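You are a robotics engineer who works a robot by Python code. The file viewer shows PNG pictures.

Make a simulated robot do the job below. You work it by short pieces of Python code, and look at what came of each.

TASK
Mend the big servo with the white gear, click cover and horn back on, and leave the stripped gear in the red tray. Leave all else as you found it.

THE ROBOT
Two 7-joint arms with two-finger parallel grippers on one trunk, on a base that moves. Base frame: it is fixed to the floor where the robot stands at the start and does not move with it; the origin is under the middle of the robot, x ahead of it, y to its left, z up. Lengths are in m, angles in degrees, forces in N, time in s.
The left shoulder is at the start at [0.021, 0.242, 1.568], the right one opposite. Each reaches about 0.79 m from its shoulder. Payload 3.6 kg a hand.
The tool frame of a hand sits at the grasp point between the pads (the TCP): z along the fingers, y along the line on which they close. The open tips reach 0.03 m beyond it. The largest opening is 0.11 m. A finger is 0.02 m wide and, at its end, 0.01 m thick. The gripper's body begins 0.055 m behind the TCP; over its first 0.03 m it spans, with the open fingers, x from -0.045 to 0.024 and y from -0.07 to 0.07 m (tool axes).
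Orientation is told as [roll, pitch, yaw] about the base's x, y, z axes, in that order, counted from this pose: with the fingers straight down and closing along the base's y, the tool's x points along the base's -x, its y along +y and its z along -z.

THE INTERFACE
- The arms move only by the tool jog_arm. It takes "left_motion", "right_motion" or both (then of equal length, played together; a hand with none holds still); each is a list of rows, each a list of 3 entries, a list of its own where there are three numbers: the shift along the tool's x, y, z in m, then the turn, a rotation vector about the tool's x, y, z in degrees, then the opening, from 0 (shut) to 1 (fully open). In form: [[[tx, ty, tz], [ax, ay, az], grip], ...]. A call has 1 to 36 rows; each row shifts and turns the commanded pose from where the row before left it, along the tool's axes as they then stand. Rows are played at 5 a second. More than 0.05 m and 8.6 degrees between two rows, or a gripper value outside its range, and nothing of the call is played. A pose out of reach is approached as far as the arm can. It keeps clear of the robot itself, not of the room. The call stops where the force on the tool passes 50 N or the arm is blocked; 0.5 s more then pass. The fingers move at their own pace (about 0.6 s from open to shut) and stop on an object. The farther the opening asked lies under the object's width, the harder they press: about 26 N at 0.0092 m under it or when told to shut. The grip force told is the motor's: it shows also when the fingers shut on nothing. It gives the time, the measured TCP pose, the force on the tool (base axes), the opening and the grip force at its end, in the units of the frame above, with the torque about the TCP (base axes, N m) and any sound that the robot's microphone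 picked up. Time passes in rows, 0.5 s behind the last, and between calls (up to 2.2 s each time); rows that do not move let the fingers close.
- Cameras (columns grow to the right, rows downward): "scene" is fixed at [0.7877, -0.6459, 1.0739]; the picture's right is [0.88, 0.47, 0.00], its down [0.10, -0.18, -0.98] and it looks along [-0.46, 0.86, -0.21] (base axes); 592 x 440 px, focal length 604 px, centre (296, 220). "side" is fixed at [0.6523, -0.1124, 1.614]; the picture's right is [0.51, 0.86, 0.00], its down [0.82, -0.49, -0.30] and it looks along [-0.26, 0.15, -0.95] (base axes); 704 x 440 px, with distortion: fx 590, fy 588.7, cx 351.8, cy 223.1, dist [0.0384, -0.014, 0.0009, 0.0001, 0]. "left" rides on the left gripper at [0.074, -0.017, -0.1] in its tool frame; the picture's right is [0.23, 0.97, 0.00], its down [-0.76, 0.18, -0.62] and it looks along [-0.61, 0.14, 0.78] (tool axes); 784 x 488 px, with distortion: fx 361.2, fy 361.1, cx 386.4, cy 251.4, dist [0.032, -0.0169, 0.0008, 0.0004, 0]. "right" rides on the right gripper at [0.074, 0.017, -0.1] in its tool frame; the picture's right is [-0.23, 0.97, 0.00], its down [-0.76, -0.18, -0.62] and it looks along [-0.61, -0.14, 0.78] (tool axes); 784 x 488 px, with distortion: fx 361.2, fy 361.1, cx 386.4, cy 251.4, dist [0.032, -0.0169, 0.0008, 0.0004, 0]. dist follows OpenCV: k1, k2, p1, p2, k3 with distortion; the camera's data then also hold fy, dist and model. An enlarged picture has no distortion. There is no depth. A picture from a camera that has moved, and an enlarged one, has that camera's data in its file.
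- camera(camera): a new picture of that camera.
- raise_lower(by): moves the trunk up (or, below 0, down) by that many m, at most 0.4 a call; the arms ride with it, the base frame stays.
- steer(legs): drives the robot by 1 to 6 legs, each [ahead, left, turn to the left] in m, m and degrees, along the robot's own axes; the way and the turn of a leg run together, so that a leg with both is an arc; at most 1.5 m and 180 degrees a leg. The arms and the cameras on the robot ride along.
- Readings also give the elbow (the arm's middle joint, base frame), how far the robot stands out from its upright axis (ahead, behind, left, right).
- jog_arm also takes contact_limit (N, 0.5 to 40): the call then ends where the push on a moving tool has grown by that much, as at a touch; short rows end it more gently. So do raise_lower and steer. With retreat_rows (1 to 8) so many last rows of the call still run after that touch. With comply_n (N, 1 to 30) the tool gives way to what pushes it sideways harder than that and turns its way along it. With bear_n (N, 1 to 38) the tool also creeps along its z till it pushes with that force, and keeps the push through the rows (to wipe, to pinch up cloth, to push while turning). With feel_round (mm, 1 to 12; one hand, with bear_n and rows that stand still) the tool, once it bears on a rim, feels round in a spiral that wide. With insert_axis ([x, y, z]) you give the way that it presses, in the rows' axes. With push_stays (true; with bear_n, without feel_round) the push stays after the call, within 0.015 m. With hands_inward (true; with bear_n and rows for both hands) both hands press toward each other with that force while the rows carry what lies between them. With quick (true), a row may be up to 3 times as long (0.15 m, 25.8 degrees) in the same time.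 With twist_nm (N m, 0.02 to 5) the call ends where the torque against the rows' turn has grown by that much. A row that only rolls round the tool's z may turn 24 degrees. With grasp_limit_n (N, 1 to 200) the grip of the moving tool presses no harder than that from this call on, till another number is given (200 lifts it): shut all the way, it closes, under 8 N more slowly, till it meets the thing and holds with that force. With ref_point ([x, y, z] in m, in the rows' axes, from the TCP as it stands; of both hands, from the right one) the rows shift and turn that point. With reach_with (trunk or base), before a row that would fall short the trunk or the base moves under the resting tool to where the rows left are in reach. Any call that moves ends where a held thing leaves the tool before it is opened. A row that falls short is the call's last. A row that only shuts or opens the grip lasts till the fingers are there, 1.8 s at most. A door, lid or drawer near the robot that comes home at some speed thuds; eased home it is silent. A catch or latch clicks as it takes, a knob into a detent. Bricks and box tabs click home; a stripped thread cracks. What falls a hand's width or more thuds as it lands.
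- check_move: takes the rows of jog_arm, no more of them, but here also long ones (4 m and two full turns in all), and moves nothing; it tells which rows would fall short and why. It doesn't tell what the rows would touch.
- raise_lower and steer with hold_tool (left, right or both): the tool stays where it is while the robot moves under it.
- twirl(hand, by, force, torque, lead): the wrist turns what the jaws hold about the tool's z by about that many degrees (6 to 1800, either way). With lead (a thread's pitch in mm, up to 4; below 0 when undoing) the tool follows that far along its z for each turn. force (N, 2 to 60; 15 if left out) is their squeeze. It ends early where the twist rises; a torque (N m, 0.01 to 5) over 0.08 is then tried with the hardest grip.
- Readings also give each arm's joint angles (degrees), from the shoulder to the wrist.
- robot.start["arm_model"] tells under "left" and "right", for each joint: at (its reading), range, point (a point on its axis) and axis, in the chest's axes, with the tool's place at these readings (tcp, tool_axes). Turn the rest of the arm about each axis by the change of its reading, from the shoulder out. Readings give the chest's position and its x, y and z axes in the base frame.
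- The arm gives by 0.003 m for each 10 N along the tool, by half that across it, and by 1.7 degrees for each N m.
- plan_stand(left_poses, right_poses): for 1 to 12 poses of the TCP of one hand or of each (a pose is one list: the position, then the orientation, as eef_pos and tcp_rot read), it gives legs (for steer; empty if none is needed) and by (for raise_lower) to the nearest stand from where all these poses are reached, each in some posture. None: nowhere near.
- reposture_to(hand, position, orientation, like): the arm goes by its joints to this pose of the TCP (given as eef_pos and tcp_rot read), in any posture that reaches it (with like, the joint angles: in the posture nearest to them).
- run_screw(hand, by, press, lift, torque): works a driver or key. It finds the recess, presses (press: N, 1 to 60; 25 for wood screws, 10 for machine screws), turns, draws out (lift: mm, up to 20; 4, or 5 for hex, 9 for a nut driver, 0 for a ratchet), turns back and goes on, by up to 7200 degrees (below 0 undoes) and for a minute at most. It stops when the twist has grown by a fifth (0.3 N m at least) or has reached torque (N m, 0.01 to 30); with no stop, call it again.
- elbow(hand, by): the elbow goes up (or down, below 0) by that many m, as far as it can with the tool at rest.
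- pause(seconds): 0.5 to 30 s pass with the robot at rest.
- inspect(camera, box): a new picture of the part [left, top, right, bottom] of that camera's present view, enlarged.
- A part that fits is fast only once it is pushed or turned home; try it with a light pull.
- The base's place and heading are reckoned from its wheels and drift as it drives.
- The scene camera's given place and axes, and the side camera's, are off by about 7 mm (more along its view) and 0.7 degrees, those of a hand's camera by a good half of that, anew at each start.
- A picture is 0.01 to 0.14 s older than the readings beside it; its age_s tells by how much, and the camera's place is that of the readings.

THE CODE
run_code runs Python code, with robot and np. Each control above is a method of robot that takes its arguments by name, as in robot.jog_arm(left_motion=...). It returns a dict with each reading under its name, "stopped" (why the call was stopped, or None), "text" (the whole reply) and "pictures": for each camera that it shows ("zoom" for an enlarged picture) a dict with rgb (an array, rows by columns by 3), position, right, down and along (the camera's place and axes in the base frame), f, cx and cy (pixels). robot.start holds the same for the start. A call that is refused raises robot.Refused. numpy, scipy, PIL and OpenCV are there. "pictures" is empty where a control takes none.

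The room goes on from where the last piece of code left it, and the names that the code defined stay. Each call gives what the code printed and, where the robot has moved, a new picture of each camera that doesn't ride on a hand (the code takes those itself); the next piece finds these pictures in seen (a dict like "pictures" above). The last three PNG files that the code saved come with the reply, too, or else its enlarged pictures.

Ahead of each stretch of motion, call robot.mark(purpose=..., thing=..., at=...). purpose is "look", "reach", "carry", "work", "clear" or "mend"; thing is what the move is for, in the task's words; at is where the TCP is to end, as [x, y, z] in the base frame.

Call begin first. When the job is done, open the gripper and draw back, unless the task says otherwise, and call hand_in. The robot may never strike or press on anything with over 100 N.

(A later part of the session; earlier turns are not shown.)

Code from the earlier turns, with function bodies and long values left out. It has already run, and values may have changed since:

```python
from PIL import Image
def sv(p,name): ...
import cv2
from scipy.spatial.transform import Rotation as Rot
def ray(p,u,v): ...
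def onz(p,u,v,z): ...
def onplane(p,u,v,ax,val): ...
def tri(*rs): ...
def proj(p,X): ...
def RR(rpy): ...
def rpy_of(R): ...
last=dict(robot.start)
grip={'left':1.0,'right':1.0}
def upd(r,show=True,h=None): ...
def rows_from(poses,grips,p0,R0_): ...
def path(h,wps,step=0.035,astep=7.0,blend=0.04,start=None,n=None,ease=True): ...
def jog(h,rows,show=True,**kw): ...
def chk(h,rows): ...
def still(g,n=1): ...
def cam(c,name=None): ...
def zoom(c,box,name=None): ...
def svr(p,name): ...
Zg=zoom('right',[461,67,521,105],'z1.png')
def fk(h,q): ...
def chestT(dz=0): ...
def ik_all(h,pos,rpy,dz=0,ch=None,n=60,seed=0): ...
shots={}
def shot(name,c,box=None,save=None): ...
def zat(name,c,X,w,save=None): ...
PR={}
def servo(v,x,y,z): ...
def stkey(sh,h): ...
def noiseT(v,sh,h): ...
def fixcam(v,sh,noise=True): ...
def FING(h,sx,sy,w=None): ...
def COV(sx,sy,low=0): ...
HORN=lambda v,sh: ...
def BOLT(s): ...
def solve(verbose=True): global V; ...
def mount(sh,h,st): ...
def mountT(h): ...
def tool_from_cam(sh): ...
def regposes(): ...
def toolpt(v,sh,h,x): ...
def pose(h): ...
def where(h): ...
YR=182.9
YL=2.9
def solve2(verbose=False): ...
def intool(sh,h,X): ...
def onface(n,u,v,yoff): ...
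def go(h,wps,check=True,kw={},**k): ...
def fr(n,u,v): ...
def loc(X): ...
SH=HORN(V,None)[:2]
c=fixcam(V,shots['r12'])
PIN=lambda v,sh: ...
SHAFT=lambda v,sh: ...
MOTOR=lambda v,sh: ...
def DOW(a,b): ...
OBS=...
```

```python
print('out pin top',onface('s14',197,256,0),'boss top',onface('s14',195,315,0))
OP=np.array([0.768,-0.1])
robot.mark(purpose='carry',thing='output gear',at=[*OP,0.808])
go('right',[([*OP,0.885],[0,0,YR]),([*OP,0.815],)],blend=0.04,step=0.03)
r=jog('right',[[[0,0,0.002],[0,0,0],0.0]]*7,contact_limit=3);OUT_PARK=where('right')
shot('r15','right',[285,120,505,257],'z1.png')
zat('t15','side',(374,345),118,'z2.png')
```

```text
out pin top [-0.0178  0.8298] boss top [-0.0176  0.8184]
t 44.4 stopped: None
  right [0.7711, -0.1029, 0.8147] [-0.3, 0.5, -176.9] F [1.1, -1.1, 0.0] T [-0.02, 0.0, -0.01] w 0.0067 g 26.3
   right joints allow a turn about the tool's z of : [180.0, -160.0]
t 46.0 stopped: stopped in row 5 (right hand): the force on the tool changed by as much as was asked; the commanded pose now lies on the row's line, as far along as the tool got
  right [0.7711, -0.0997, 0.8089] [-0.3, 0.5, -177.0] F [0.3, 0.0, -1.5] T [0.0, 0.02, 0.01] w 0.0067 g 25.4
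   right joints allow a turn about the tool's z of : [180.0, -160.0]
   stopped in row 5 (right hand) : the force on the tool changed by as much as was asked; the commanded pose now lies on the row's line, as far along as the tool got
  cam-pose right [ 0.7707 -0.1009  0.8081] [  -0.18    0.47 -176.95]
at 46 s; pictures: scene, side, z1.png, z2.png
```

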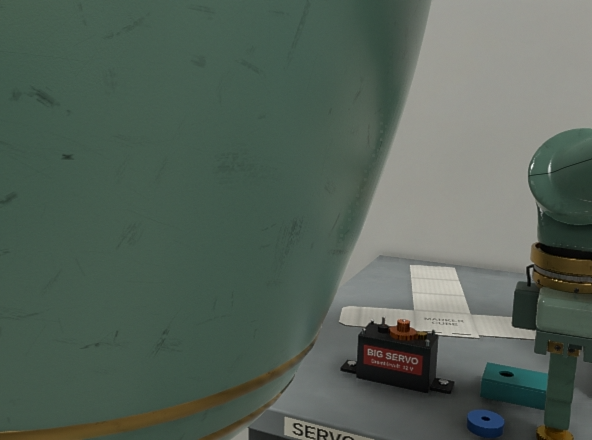

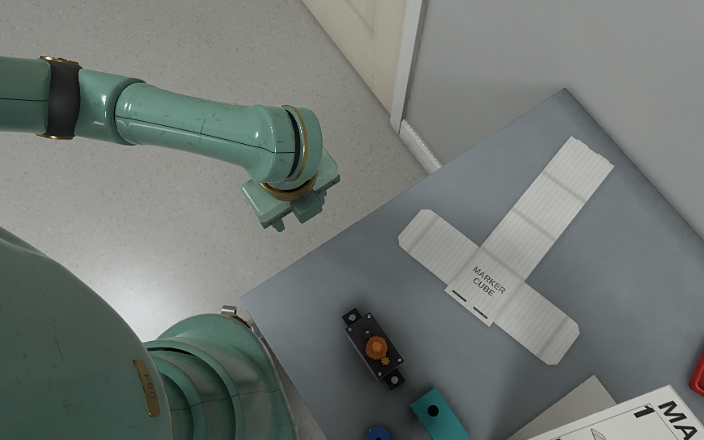

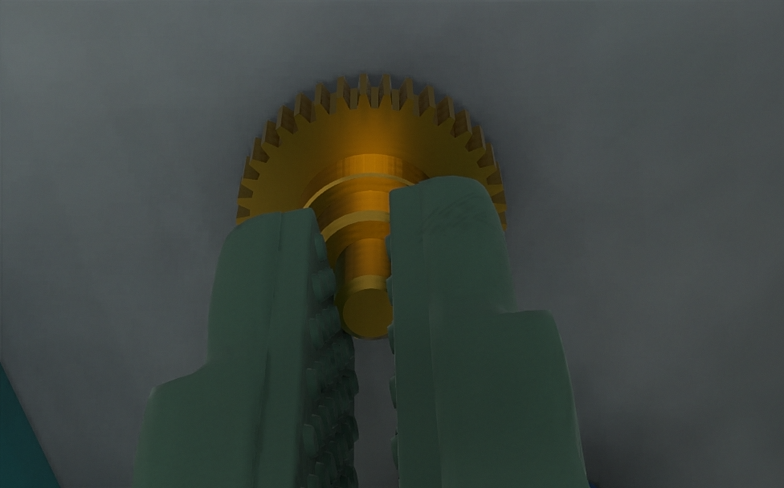

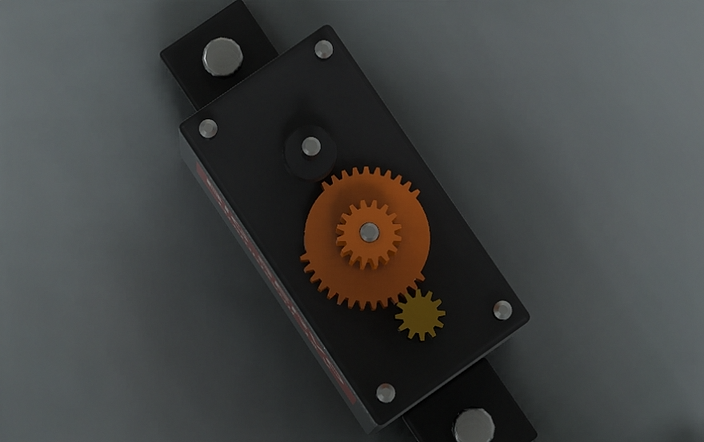

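```python
zg=dict(Zg);zg['cam']='right'
X=onz(fixcam(V,zg,noise=False),410,300,0.776)
Rz=Rot.from_euler('z',V['odt'],degrees=True).as_matrix();c0=np.array([.6,-.05,0]);toB=lambda X:Rz@(np.array(X)-c0)+c0+[V['odx'],V['ody'],0]
WG=toB(X);print('white gear',X,WG)
PN=PIN(V,None);print(PN)
OUT_PARK=np.array([0.7709,-0.1003,0.8085])
robot.mark(purpose='clear',thing='output gear',at=[0.771,-0.1,0.85])
jog('right',still(0.3,1),show=False)
shot('r16','right',[285,120,505,257])
rr=path('right',[([0.771,-0.1,0.865],[0,0.2,YR],0.3),([WG[0],WG[1],0.85],None,0.36)],blend=0.03,step=0.035)
rl=path('left',[([0.47,-0.052,0.90],[0,0,YL],0.45),([PN[0],PN[1],0.90],None,0.32),([PN[0],PN[1],0.875],None,0.32)],n=len(rr),blend=0.03)
t=robot.check_move(left_motion=rl,right_motion=rr)['text'];print(len(rr),t)
if 'every row is in reach' in t:
    robot.mark(purpose='reach',thing='stripped gear',at=[PN[0],PN[1],0.85])
    upd(robot.jog_arm(left_motion=rl,right_motion=rr));grip.update(left=0.32,right=0.36);where('left');where('right')
    zat('l17','left',PN,260,'z1.png');zat('s17','scene',(400,310),98);zat('r17','right',WG,130,'z2.png');sv(shots['r17_full'],'z3.png')
```

```text
white gear [ 1.059 -0.036  0.776] [ 1.0638 -0.0487  0.776 ]
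[ 0.6096 -0.0527  0.8293]
12 every row is in reach
t 50.0 stopped: None
  left [0.607, -0.0523, 0.8729] [-0.1, -0.1, 3.1] F [-0.4, 0.2, 0.7] T [0.0, 0.03, -0.01] w 0.036 g 0.1
  right [1.0663, -0.0489, 0.8519] [-0.1, 0.1, -177.2] F [-0.3, -0.3, -1.1] T [0.02, 0.01, -0.03] w 0.0388 g 0.0
   left joints allow a turn about the tool's z of : [200.0, -80.0]
   right joints allow a turn about the tool's z of : [250.0, -100.0]
  cam-pose left [ 0.6085 -0.0531  0.8736] [-0.07 -0.2   2.97]
  cam-pose right [ 1.0652 -0.0487  0.8515] [  -0.13    0.05 -177.14]
at 50 s; pictures: scene, side, z1.png, z2.png, z3.png
```

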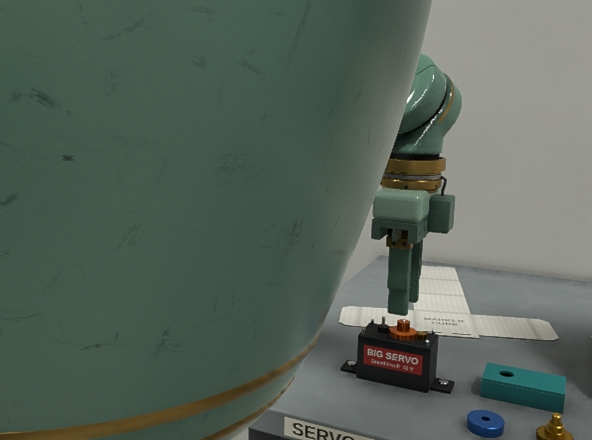

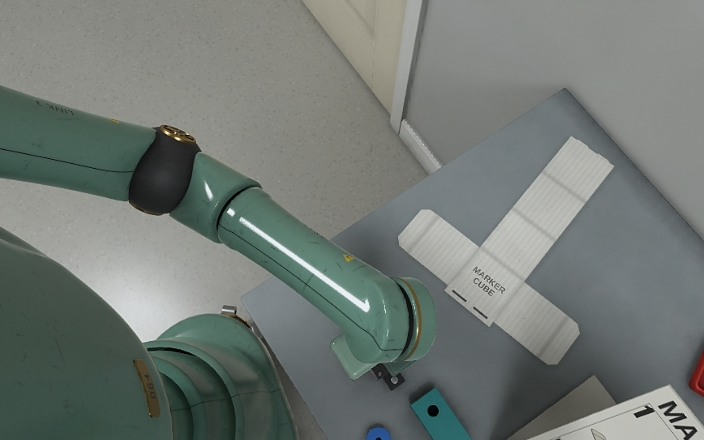

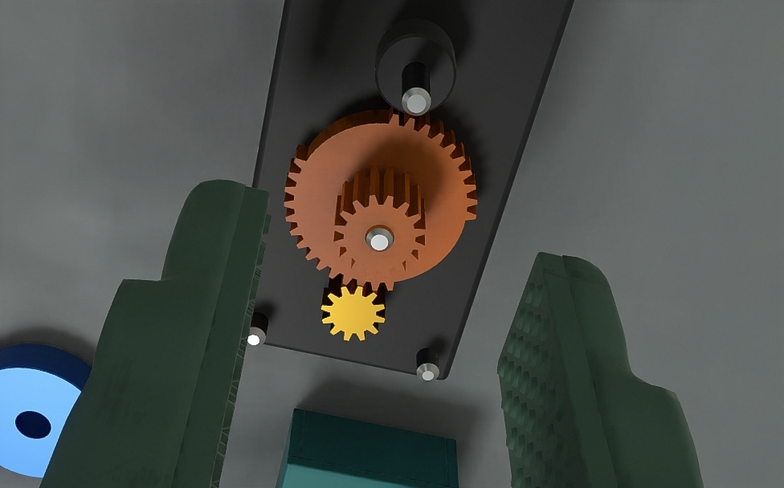

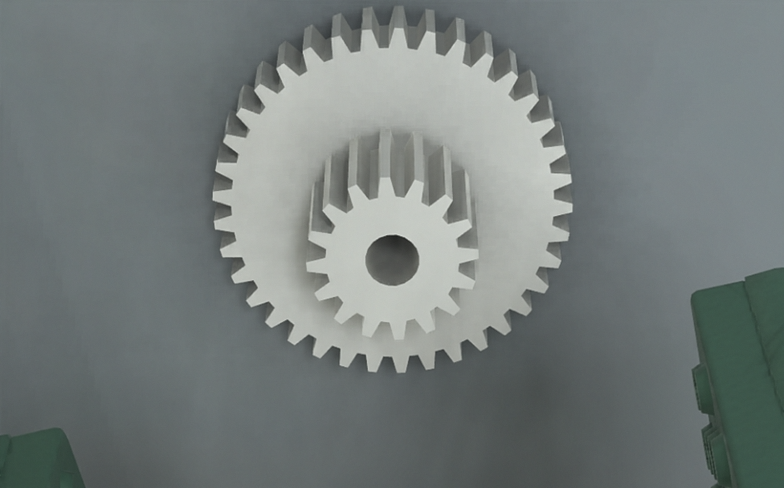

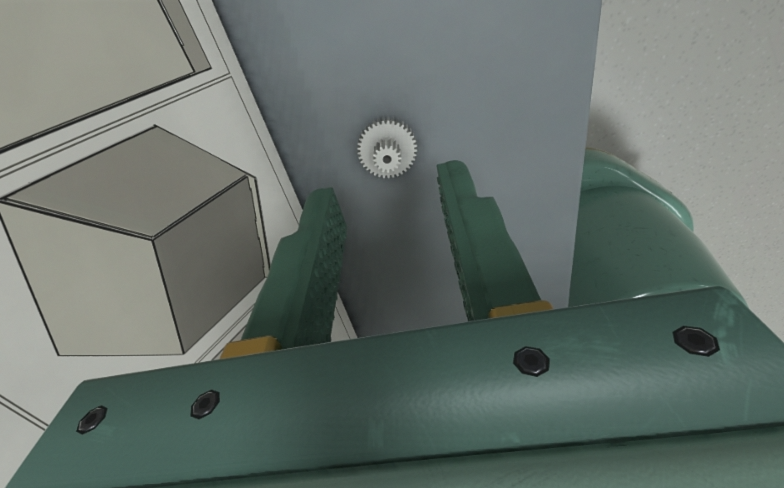

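```python
PR.update(opz=(-.0038,.003))
OPIN=lambda v,sh: servo(v,v['hx'],0,v['opz'])
OBS+=[('l17',(379.5,241.5),PIN),('l17',(416,104),OPIN),('l17',(353.5,313),MOTOR),('l17',(253.5,339),DOW(1,-1)),('l17',(428,375.5),DOW(1,1)),('l17',(540,252),FING('left',1,1)),('l17',(269,192),FING('left',1,-1)),('t15',(311.5,146),OPIN),('s14',(197,256.5),OPIN)]
solve2()
print('pin',PIN(V,None),'left tcp',toolpt(V,shots['l17'],'left',[0,0,0]),'in tool',intool(shots['l17'],'left',PIN(V,None)))
from scipy.ndimage import map_coordinates
def phase(n,C,N,r0,r1,sign=1,arc=None,chan=None):
    c=fixcam(V,shots[n]);im=np.asarray(shots[n]['rgb']).astype(float);im=im.mean(2) if chan is None else im@np.array(chan,float)
    a=np.radians(np.arange(0,360,0.25) if arc is None else np.arange(arc[0],arc[1],0.25));s=0
    for r in np.linspace(r0,r1,5):
        u=proj(c,np.array(C)+np.c_[r*np.cos(a),r*np.sin(a),0*a]);s=s+map_coordinates(im,[u[:,1],u[:,0]],order=1,mode='nearest')
    z=(sign*(s-s.mean())*np.exp(1j*N*a)).mean()/5
    return round(float(np.degrees(np.angle(z))/N),2),round(float(abs(z)),1)
def rect(n,C,half=0.02,px=600):
    c=fixcam(V,shots[n]);g=np.linspace(-half,half,px);xx,yy=np.meshgrid(g,-g)
    u=proj(c,np.array(C)+np.c_[xx.ravel(),yy.ravel(),0*xx.ravel()]).astype(np.float32)
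    return cv2.remap(np.asarray(shots[n]['rgb']).astype(np.uint8),u[:,0].reshape(px,px),u[:,1].reshape(px,px),cv2.INTER_LINEAR)
c=fixcam(V,shots['r17']);WG=onz(c,392,260.5,0.776);print('white',WG)
print('wheel dia',np.linalg.norm(onz(c,212,198,.766)-onz(c,573,208,.766)),'pinion',np.linalg.norm(onz(c,306,267,.776)-onz(c,479,254,.776)),'bore',np.linalg.norm(onz(c,365,260,.776)-onz(c,419.5,260,.776)))
print('wheel centre',(onz(c,398,27,.766)+onz(c,401,373,.766))/2)
print('white wheel',phase('r17',[WG[0],WG[1],.766],36,.0140,.0149),'pinion',phase('r17',WG,16,.006,.0069))
print('motor',phase('l17',MOTOR(V,None),12,.0044,.0053),phase('t15',MOTOR(V,None),12,.0044,.0053))
PN=PIN(V,None)
print('orange wheel',phase('l17',[PN[0],PN[1],.8178],36,.0140,.0149),phase('t15',[PN[0],PN[1],.8178],36,.0140,.0149),'pinion',phase('t15',[PN[0],PN[1],.828],16,.006,.0069))
SH=SHAFT(V,None)[:2];print('out',phase('t10',[*SH,.825],40,.0156,.0165))
Image.fromarray(np.hstack([rect('r17',[WG[0],WG[1],.766]),rect('l17',[PN[0]+.007,PN[1],.8178],0.025)])).save('z1.png')
```

```text
rms px 0.6695699967515346 []
pin [ 0.6098 -0.053   0.8294] left tcp [ 0.6081 -0.0516  0.8736] in tool [-0.0015 -0.0014  0.0442]
white [ 1.0613 -0.047   0.776 ]
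wheel dia 0.03115572640364408 pinion 0.014387892055056008 bore 0.004517434656138808
wheel centre [ 1.0614 -0.0477  0.766 ]
white wheel (2.86, 11.9) pinion (-5.67, 20.1)
motor (2.98, 39.9) (2.79, 13.7)
orange wheel (2.27, 2.7) (0.51, 1.9) pinion (3.02, 9.1)
out (3.29, 0.8)
at 50 s; pictures: z1.png
```

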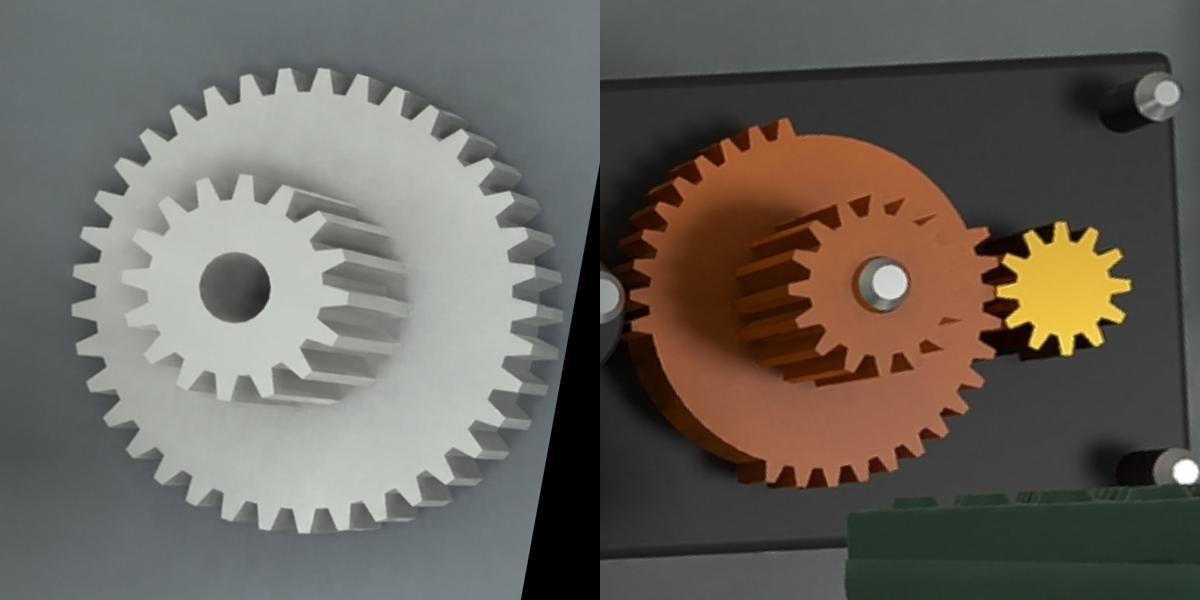

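```python
def trows(d,g,n,rot=(0,0,0),ease=True):
    w=np.ones(n)
    if ease and n>=3: w[0]=w[-1]=0.5
    w/=w.sum();return [[[float(x) for x in np.array(d)*k],[float(x) for x in np.array(rot)*k],g] for k in w]
robot.mark(purpose='reach',thing='stripped gear',at=[PN[0],PN[1],0.85])
jog('left',trows([-0.0013,-0.0013,0.0237],0.32,3));where('left')
zat('l18','left',PN,260,'z1.png');zat('s18','scene',(400,310),98,'z2.png')
c=fixcam(V,shots['l18']);print(proj(c,PN),proj(c,OPIN(V,None)),proj(c,MOTOR(V,None)))
regposes();print('axis at pin height',proj(c,toolpt(V,shots['l18'],'left',[0,0,0.0205])))
```

```text
t 50.9 stopped: None
  left [0.6099, -0.0533, 0.8495] [-0.1, 0.0, 3.1] F [0.4, 0.0, -0.5] T [0.03, 0.02, 0.02] w 0.036 g 0.0
   left joints allow a turn about the tool's z of : [200.0, -80.0]
  cam-pose left [ 0.6098 -0.054   0.849 ] [-0.08  0.03  3.02]
[391.9356 238.2706] [436.3555  88.04  ] [359.9203 308.2174]
axis at pin height [384.3929 232.9914]
at 51 s; pictures: scene, side, z1.png, z2.png
```

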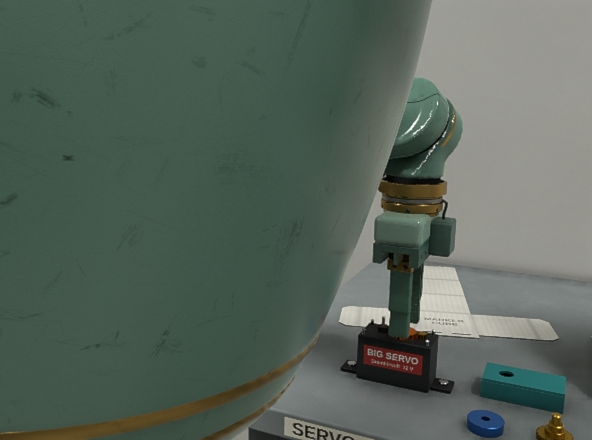

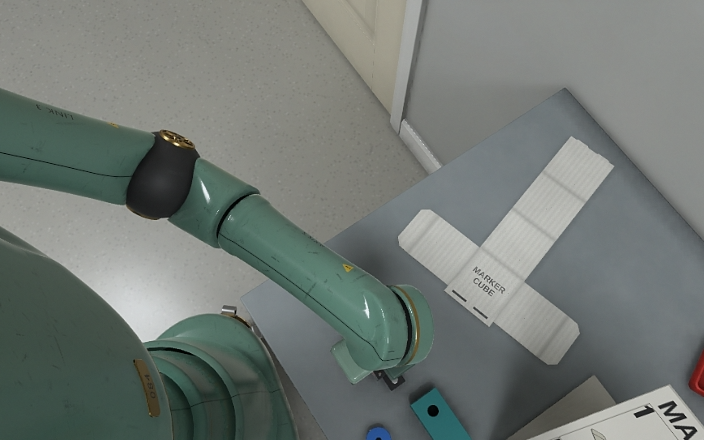

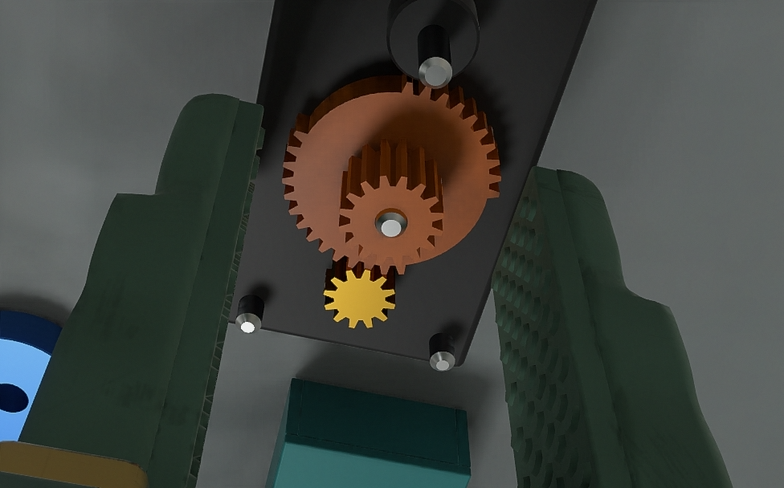

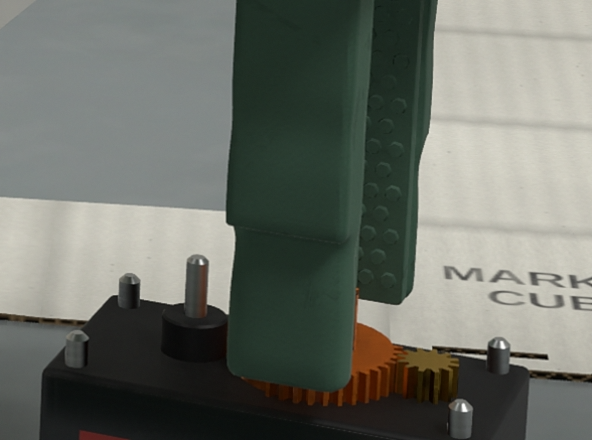

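```python
jog('left',[[[0.0003,0.0007,0],[0,0,0],0.17],[[0,0,0],[0,0,0],0.0]]+still(0.0,1));where('left')
zat('l19','left',PN,260,'z1.png')
robot.mark(purpose='work',thing='stripped gear',at=[PN[0],PN[1],0.885])
r=jog('left',[[[0,0,-d],[0,0,0],0.0] for d in (.001,.003,.004,.005,.006,.008,.008)]);where('left')
zat('l20','left',(385,215),260,'z2.png');zat('s20','scene',(400,310),98,'z3.png')
```

```text
t 52.2 stopped: None
  left [0.6097, -0.0518, 0.85] [-0.2, 0.0, 3.1] F [-0.3, 0.4, 1.4] T [-0.02, 0.02, 0.01] w 0.0116 g 26.0
   left_mean force : [0.28, -0.64, -0.14]
   right_mean force : [0.01, 0.13, -0.22]
   left joints allow a turn about the tool's z of : [200.0, -80.0]
  cam-pose left [ 0.6095 -0.0535  0.85  ] [-0.12 -0.07  3.  ]
t 53.9 stopped: None
  left [0.6111, -0.0523, 0.8849] [-0.1, 0.0, 3.1] F [-0.6, 0.5, -0.5] T [0.03, -0.04, -0.01] w 0.0116 g 25.8
   left joints allow a turn about the tool's z of : [200.0, -80.0]
  cam-pose left [ 0.6121 -0.0527  0.8855] [-0.05 -0.06  3.  ]
at 54 s; pictures: scene, side, z1.png, z2.png, z3.png
```

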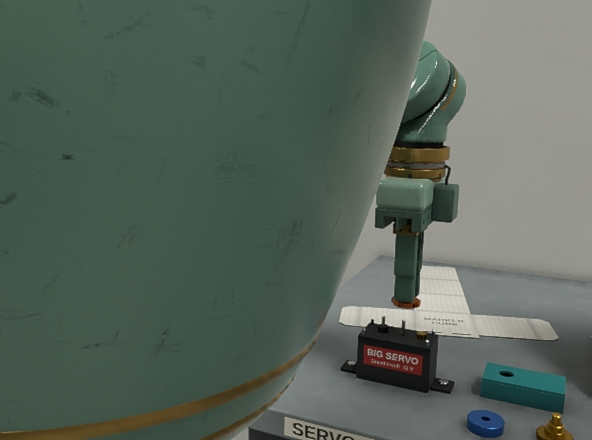

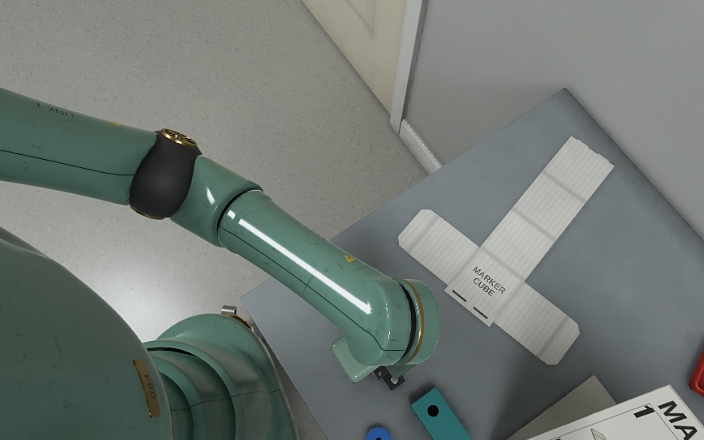

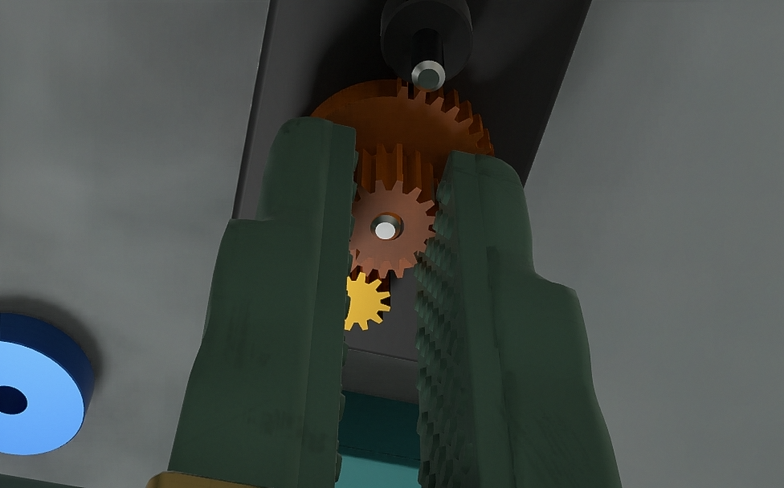

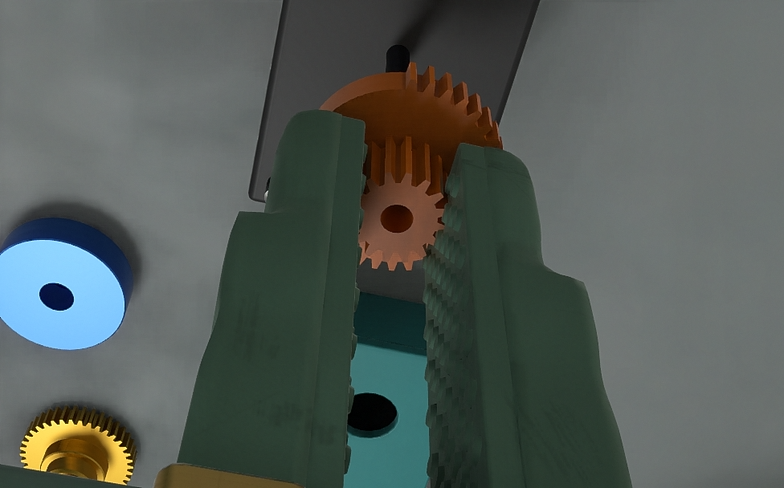

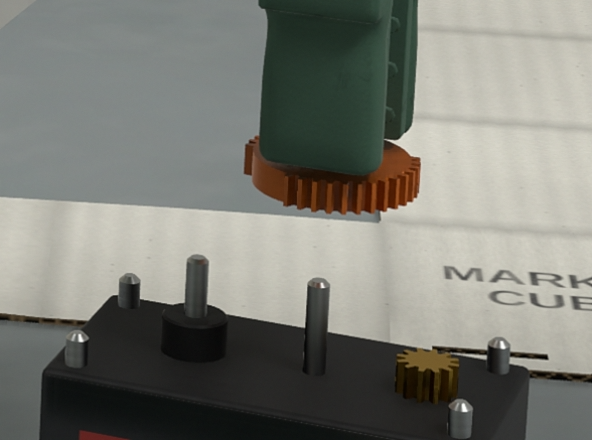

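```python
robot.mark(purpose='carry',thing='stripped gear',at=[0.40,-0.03,0.89])
go('left',[([0.40,-0.03,0.89],[0,0,YL+15],0.0)],step=0.04)
robot.mark(purpose='reach',thing='white gear',at=[WG[0],WG[1],0.798])
go('right',[([WG[0],WG[1],0.82],[0,0,YR+5],0.36),([WG[0],WG[1],0.798],None,0.36)],step=0.02,blend=0.01);where('right')
shot('r21','right',[285,120,505,257],'z1.png');regposes()
c=fixcam(V,shots['r21']);print('axis at top height',proj(c,toolpt(V,shots['r21'],'right',[0,0,0.022])))
```

```text
t 55.7 stopped: None
  left [0.3951, -0.0295, 0.8925] [0.1, 0.2, 17.6] F [0.7, 0.1, 0.8] T [0.01, 0.03, -0.03] w 0.0116 g 26.2
   left joints allow a turn about the tool's z of : [200.0, -150.0]
t 56.9 stopped: None
  right [1.0599, -0.0462, 0.798] [0.2, 0.0, -172.0] F [0.9, -0.2, -1.3] T [-0.01, -0.01, 0.05] w 0.0388 g 0.1
   right joints allow a turn about the tool's z of : [260.0, -80.0]
  cam-pose right [ 1.061  -0.0477  0.7986] [   0.17   -0.18 -172.03]
axis at top height [370.914 315.284]
at 57 s; pictures: scene, side, z1.png
```

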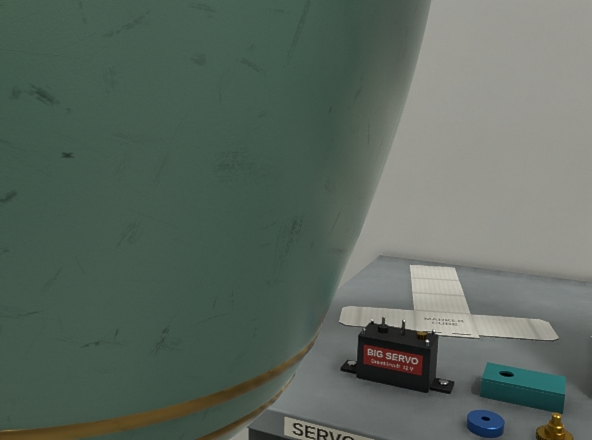

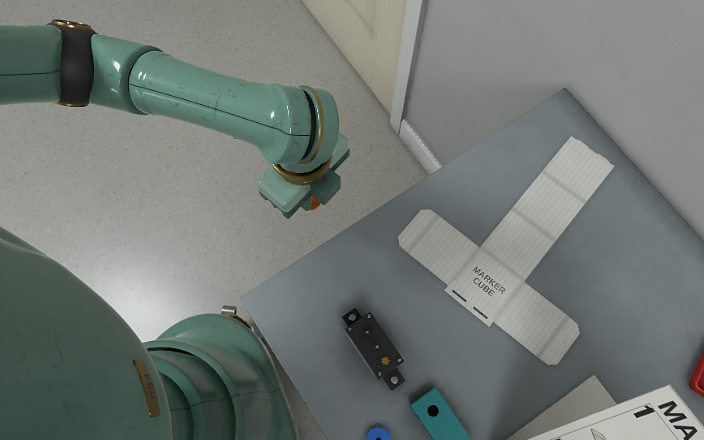

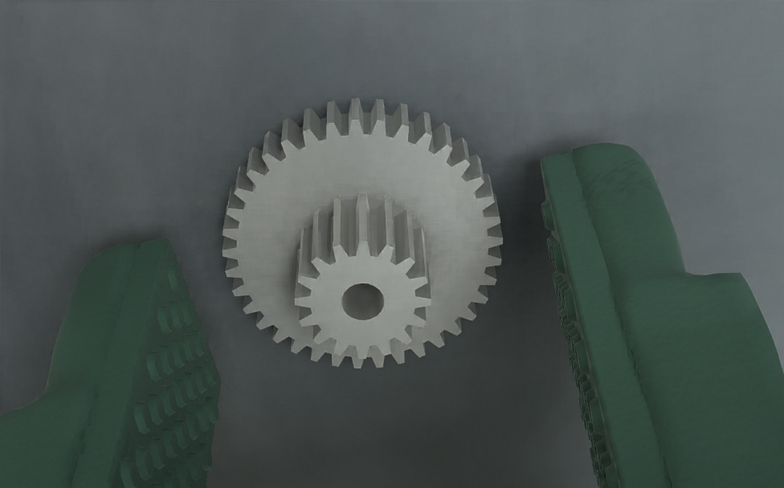

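```python
def toolcam(n):
    sh=shots[n];c=fixcam(V,sh,noise=False);p,R=tool_from_cam(sh);q=dict(c)
    q.update(position=R.T@(c['position']-p),right=R.T@c['right'],down=R.T@c['down'],along=R.T@c['along']);return q
d=onz(toolcam('r21'),363,301,0.0223);print(d)
jog('right',[[[float(d[0]),float(d[1]),0.0004],[0,0,0],0.17],[[0,0,0],[0,0,0],0.0]]+still(0.0,1));where('right')
shot('r22','right',[285,120,505,257],'z1.png')
if 0.009<last['right_gripper_width']<0.015:
    robot.mark(purpose='carry',thing='white gear',at=[PN[0],PN[1],0.85])
    go('right',[([1.06,-0.05,0.865],[0,0,YR+5]),([0.70,-0.055,0.895],[0,0,YR]),([PN[0],PN[1],0.89],),([PN[0],PN[1],0.8735],)],step=0.035,blend=0.04);where('right')
    shot('r23','right',[245,70,525,244],'z2.png');zat('s23','scene',(400,310),98,'z3.png')
```

```text
[ 0.0017 -0.0005  0.0223]
t 57.7 stopped: None
  right [1.0632, -0.0461, 0.7972] [0.2, 0.0, -172.0] F [-1.1, 0.1, -0.7] T [-0.02, -0.02, 0.0] w 0.0116 g 26.1
   left_mean force : [-0.09, -0.17, 0.31]
   right_mean force : [0.02, -0.23, 0.0]
   right joints allow a turn about the tool's z of : [260.0, -80.0]
  cam-pose right [ 1.0621 -0.0455  0.7974] [   0.1    -0.12 -171.97]
t 61.6 stopped: None
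  right [0.609, -0.0532, 0.8719] [0.1, 0.0, -176.9] F [0.3, -0.3, -0.5] T [0.01, -0.02, 0.01] w 0.0116 g 25.6
   right joints allow a turn about the tool's z of : [160.0, -180.0]
  cam-pose right [ 0.6095 -0.0543  0.8719] [   0.02   -0.04 -176.81]
at 62 s; pictures: scene, side, z1.png, z2.png, z3.png
```

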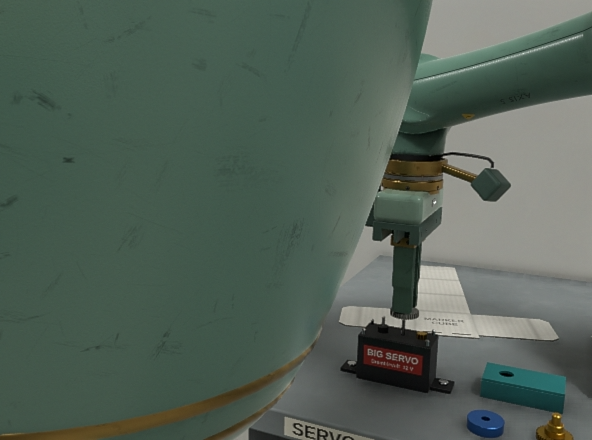

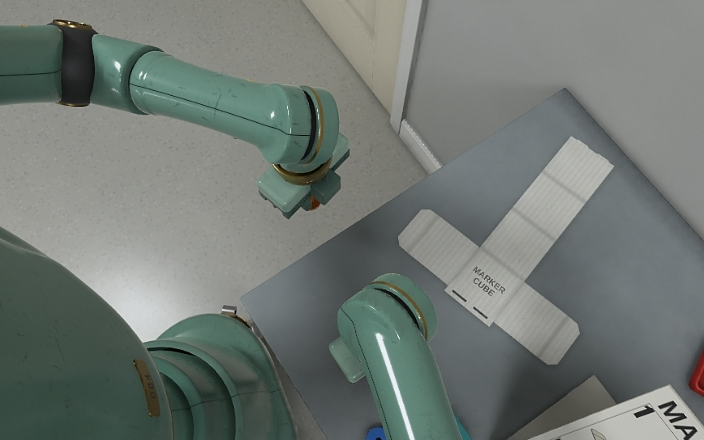

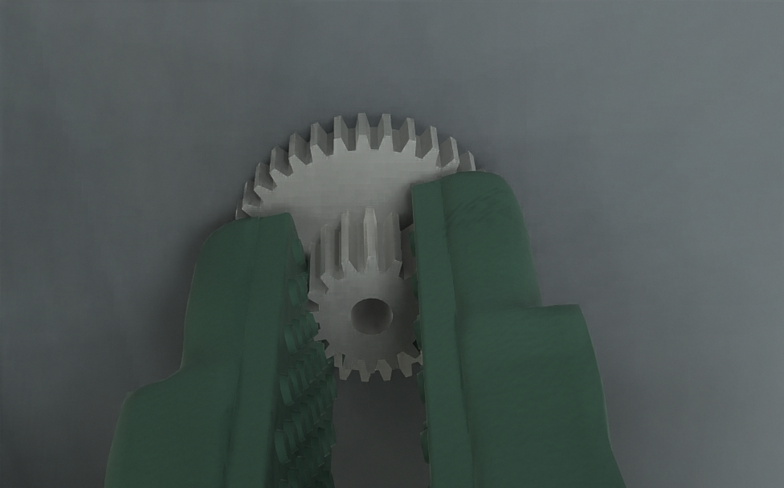

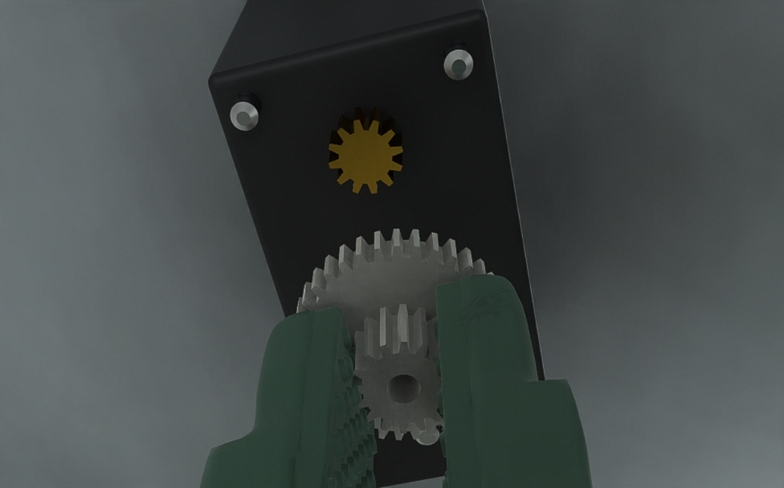

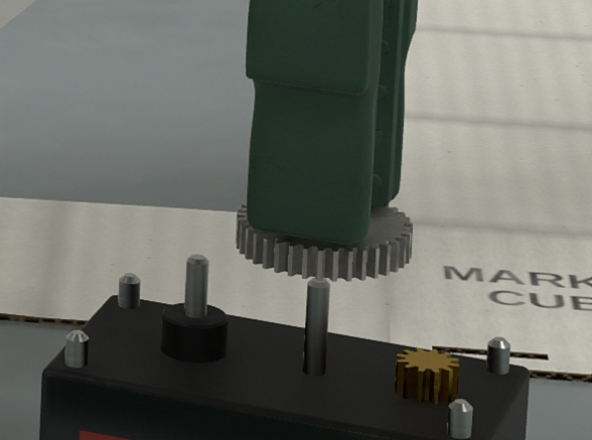

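```python
OBS+=[('r23',(244,118.5),DOW(1,1)),('r23',(459.5,67),DOW(1,-1)),('r23',(366,158),MOTOR),('r23',(427,437),OPIN)]
solve2()
gb=onz(toolcam('r23'),403.5,389,0.0216);print('gear in tool',gb,onz(toolcam('r22'),371.5,316.5,0.0216))
print('pin in tool',intool(shots['r23'],'right',PIN(V,None)),'tcp',toolpt(V,shots['r23'],'right',[0,0,0]))
c=fixcam(V,shots['s23']);print('gear mid in scene',proj(c,toolpt(V,shots['r23'],'right',[gb[0],gb[1],0.0345])))
G=toolpt(V,shots['r23'],'right',[gb[0],gb[1],0.0216])
print('pinion phase',phase('r23',G,16,.006,.0069,arc=(-45,45)))
a=Image.fromarray(shots['s23']['rgb'].astype(np.uint8)).crop((220,180,430,310)).resize((1050,650),Image.BICUBIC);a.save('z1.png')
```

```text
rms px 0.6623835087048344 []
gear in tool [0.0001 0.     0.0216] [0.0001 0.0001 0.0216]
pin in tool [-0.     -0.0009  0.0427] tcp [ 0.6098 -0.054   0.8721]
gear mid in scene [320.4924 238.2785]
pinion phase (-1.55, 2.3)
at 62 s; pictures: z1.png
```

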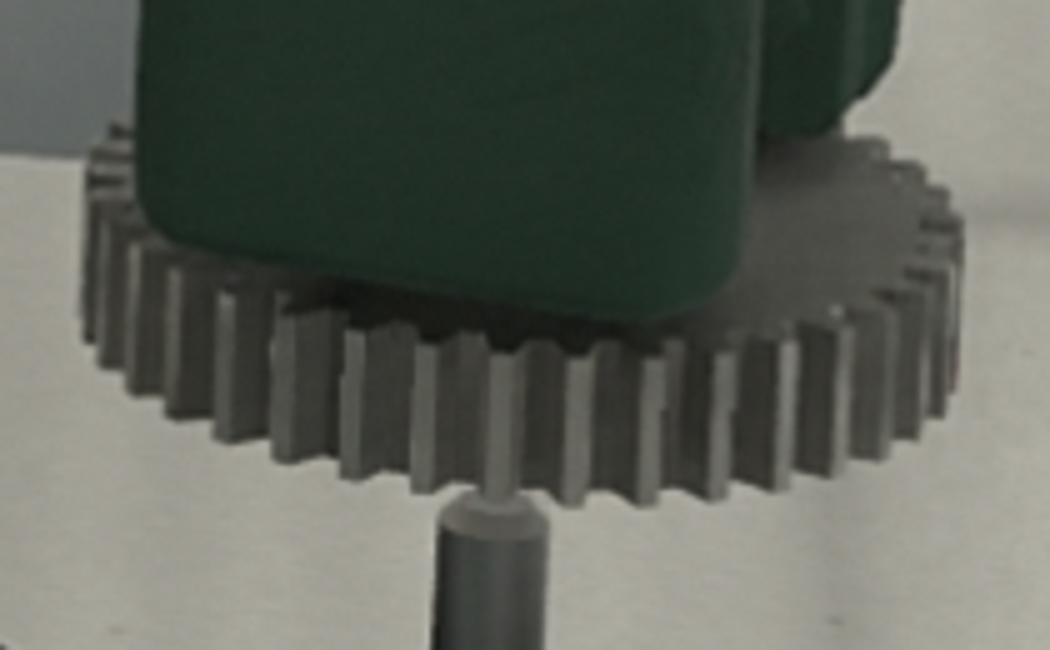

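```python
robot.mark(purpose='work',thing='white gear',at=[PN[0],PN[1],0.8494])
rows=[[[-0.0007,-0.0008,0.0015],[0,0,0],0.0]]+[[[0,0,0.002],[0,0,0],0.0]]*3+[[[0,0,0.003],[0,0,0],0.0]]*4+[[[0,0,0.002],[0,0,0],0.0]]*4
jog('right',rows,contact_limit=5);where('right')
shot('r24','right',[245,90,525,264],'z2.png');zat('s24','scene',(400,310),98,'z3.png')
```

```text
t 64.6 stopped: stopped in row 12 (right hand): the force on the tool changed by as much as was asked; the commanded pose now lies on the row's line, as far along as the tool got
  right [0.608, -0.0526, 0.8483] [0.1, 0.0, -176.8] F [0.0, -0.4, 1.2] T [0.01, -0.01, 0.03] w 0.0116 g 26.3
   right joints allow a turn about the tool's z of : [160.0, -170.0]
   stopped in row 12 (right hand) : the force on the tool changed by as much as was asked; the commanded pose now lies on the row's line, as far along as the tool got
  cam-pose right [ 0.6089 -0.053   0.8489] [  -0.04   -0.09 -176.83]
at 65 s; pictures: scene, side, z2.png, z3.png
```

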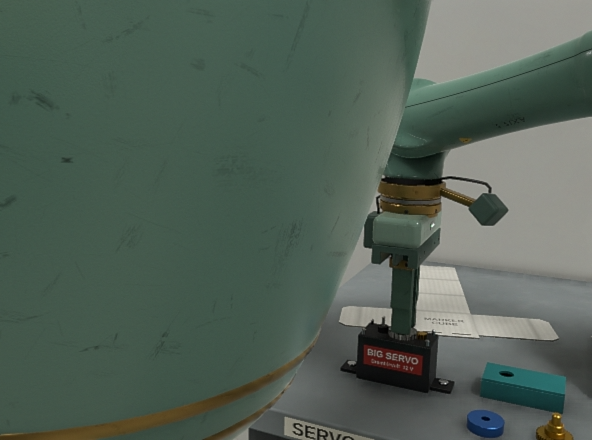

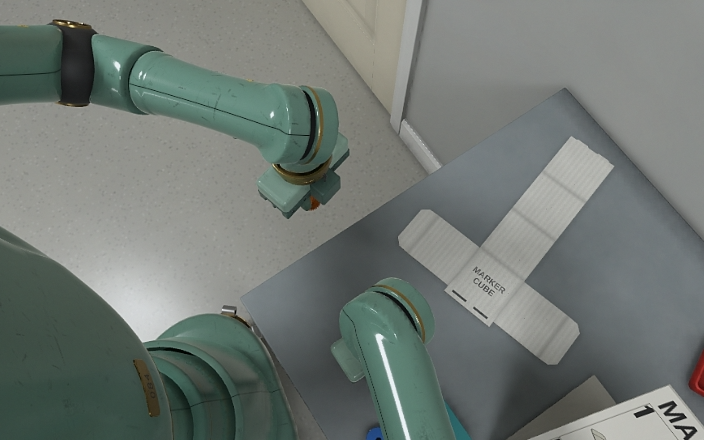

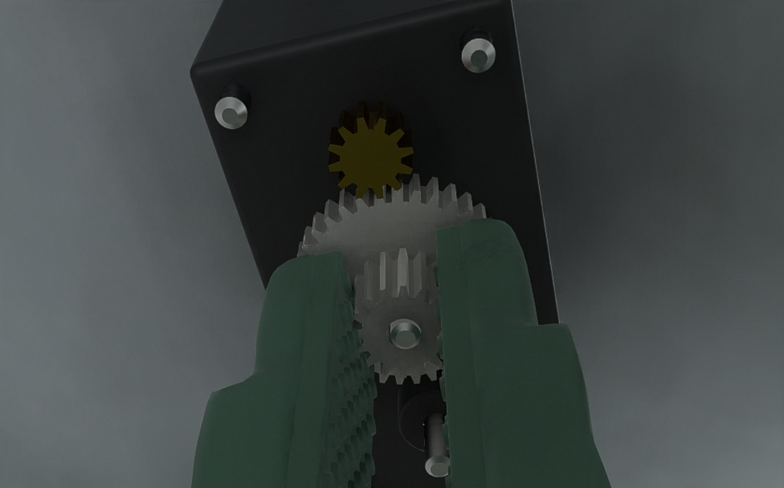

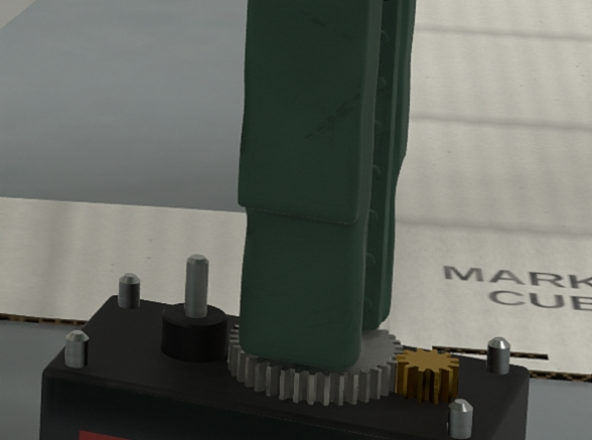

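```python
robot.mark(purpose='clear',thing='white gear',at=[PN[0],PN[1],0.88])
jog('right',still(0.28,1),show=False)
robot.mark(purpose='reach',thing='output gear',at=list(OUT_PARK))
go('right',[([0.609,-0.053,0.882],[0,0,YR],0.28),([OUT_PARK[0],OUT_PARK[1],0.875],),(OUT_PARK+[0,0,0.001],)],step=0.03,blend=0.025);where('right')
shot('r25','right',[285,120,505,257],'z1.png');zat('s25','scene',(400,310),98,'z2.png');zat('t25','side',(374,345),118,'z3.png')
```

```text
t 67.6 stopped: None
  right [0.7717, -0.1006, 0.8094] [0.0, 0.3, -177.0] F [0.3, -0.5, -0.4] T [0.02, -0.03, -0.02] w 0.0304 g 0.1
   right joints allow a turn about the tool's z of : [180.0, -160.0]
  cam-pose right [ 0.7722 -0.1015  0.8097] [  -0.08    0.33 -176.87]
at 68 s; pictures: scene, side, z1.png, z2.png, z3.png
```

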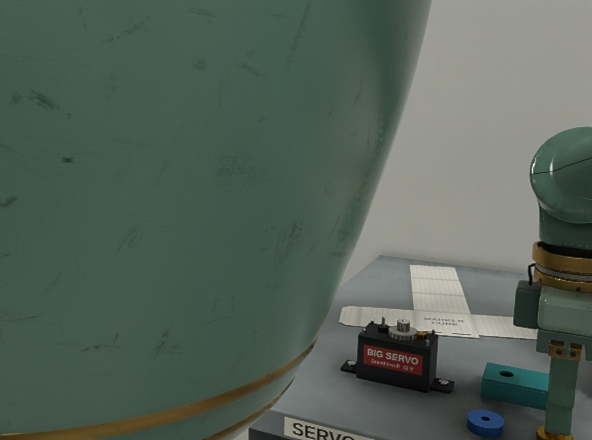

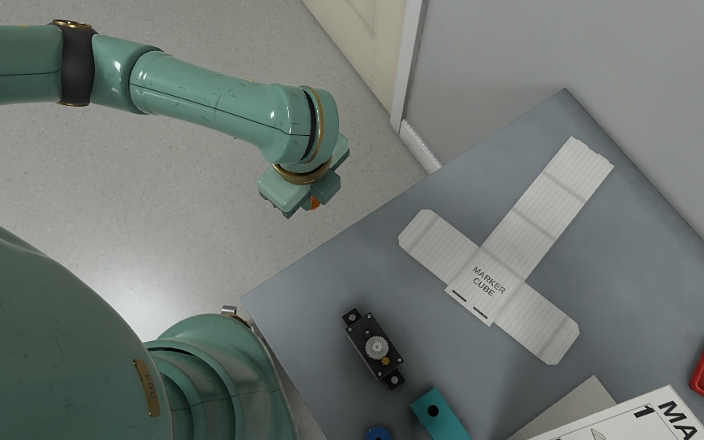

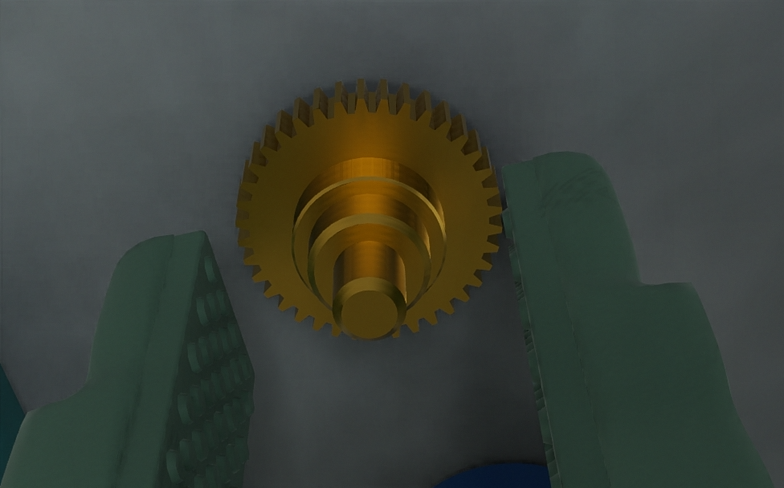

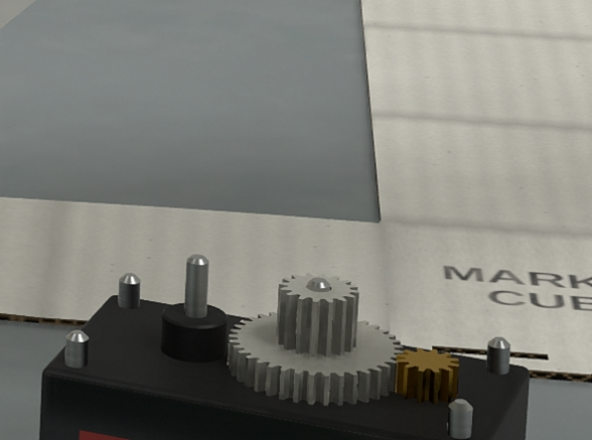

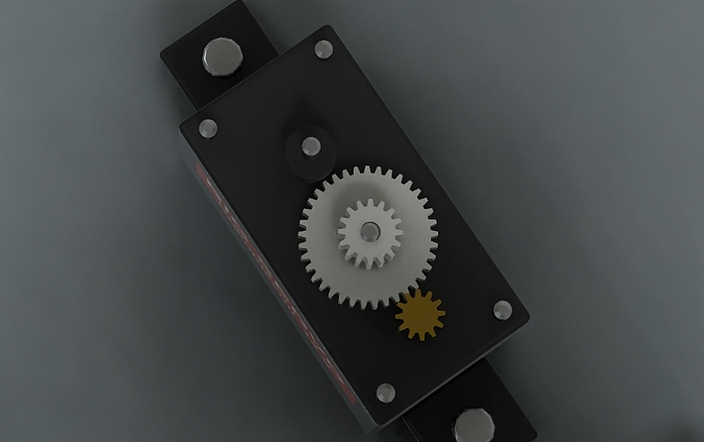

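```python
jog('right',[[[0,0.0002,0.0003],[0,0,0],0.12],[[0,0,0],[0,0,0],0.0]]+still(0.0,1));where('right')
shot('r26','right',[285,120,505,257],'z1.png')
SH=SHAFT(V,None)[:2]
if 0.005<last['right_gripper_width']<0.009:
    robot.mark(purpose='carry',thing='output gear',at=[*SH,0.867])
    go('right',[([0.77,-0.1,0.895],[0,0.1,YR]),([*SH,0.90],),([*SH,0.884],)],step=0.03,blend=0.03);where('right')
    shot('r27','right',[225,20,545,219],'z2.png');zat('s27','scene',(400,310),98,'z3.png')
```

```text
t 68.7 stopped: None
  right [0.7707, -0.1005, 0.8099] [0.0, 0.3, -177.0] F [0.1, 0.3, 0.5] T [0.0, -0.01, -0.03] w 0.0067 g 26.3
   left_mean force : [-0.46, 0.46, 0.37]
   right_mean force : [-0.08, 0.47, -0.12]
   right joints allow a turn about the tool's z of : [180.0, -160.0]
  cam-pose right [ 0.7708 -0.1012  0.8097] [  -0.02    0.23 -176.83]
t 71.3 stopped: None
  right [0.5876, -0.0527, 0.8825] [0.0, -0.3, -177.2] F [0.5, -0.4, -1.1] T [0.02, 0.0, 0.0] w 0.0067 g 25.6
   right joints allow a turn about the tool's z of : [160.0, -180.0]
  cam-pose right [ 0.5886 -0.0536  0.8837] [  -0.11   -0.29 -177.3 ]
at 71 s; pictures: scene, side, z1.png, z2.png, z3.png
```

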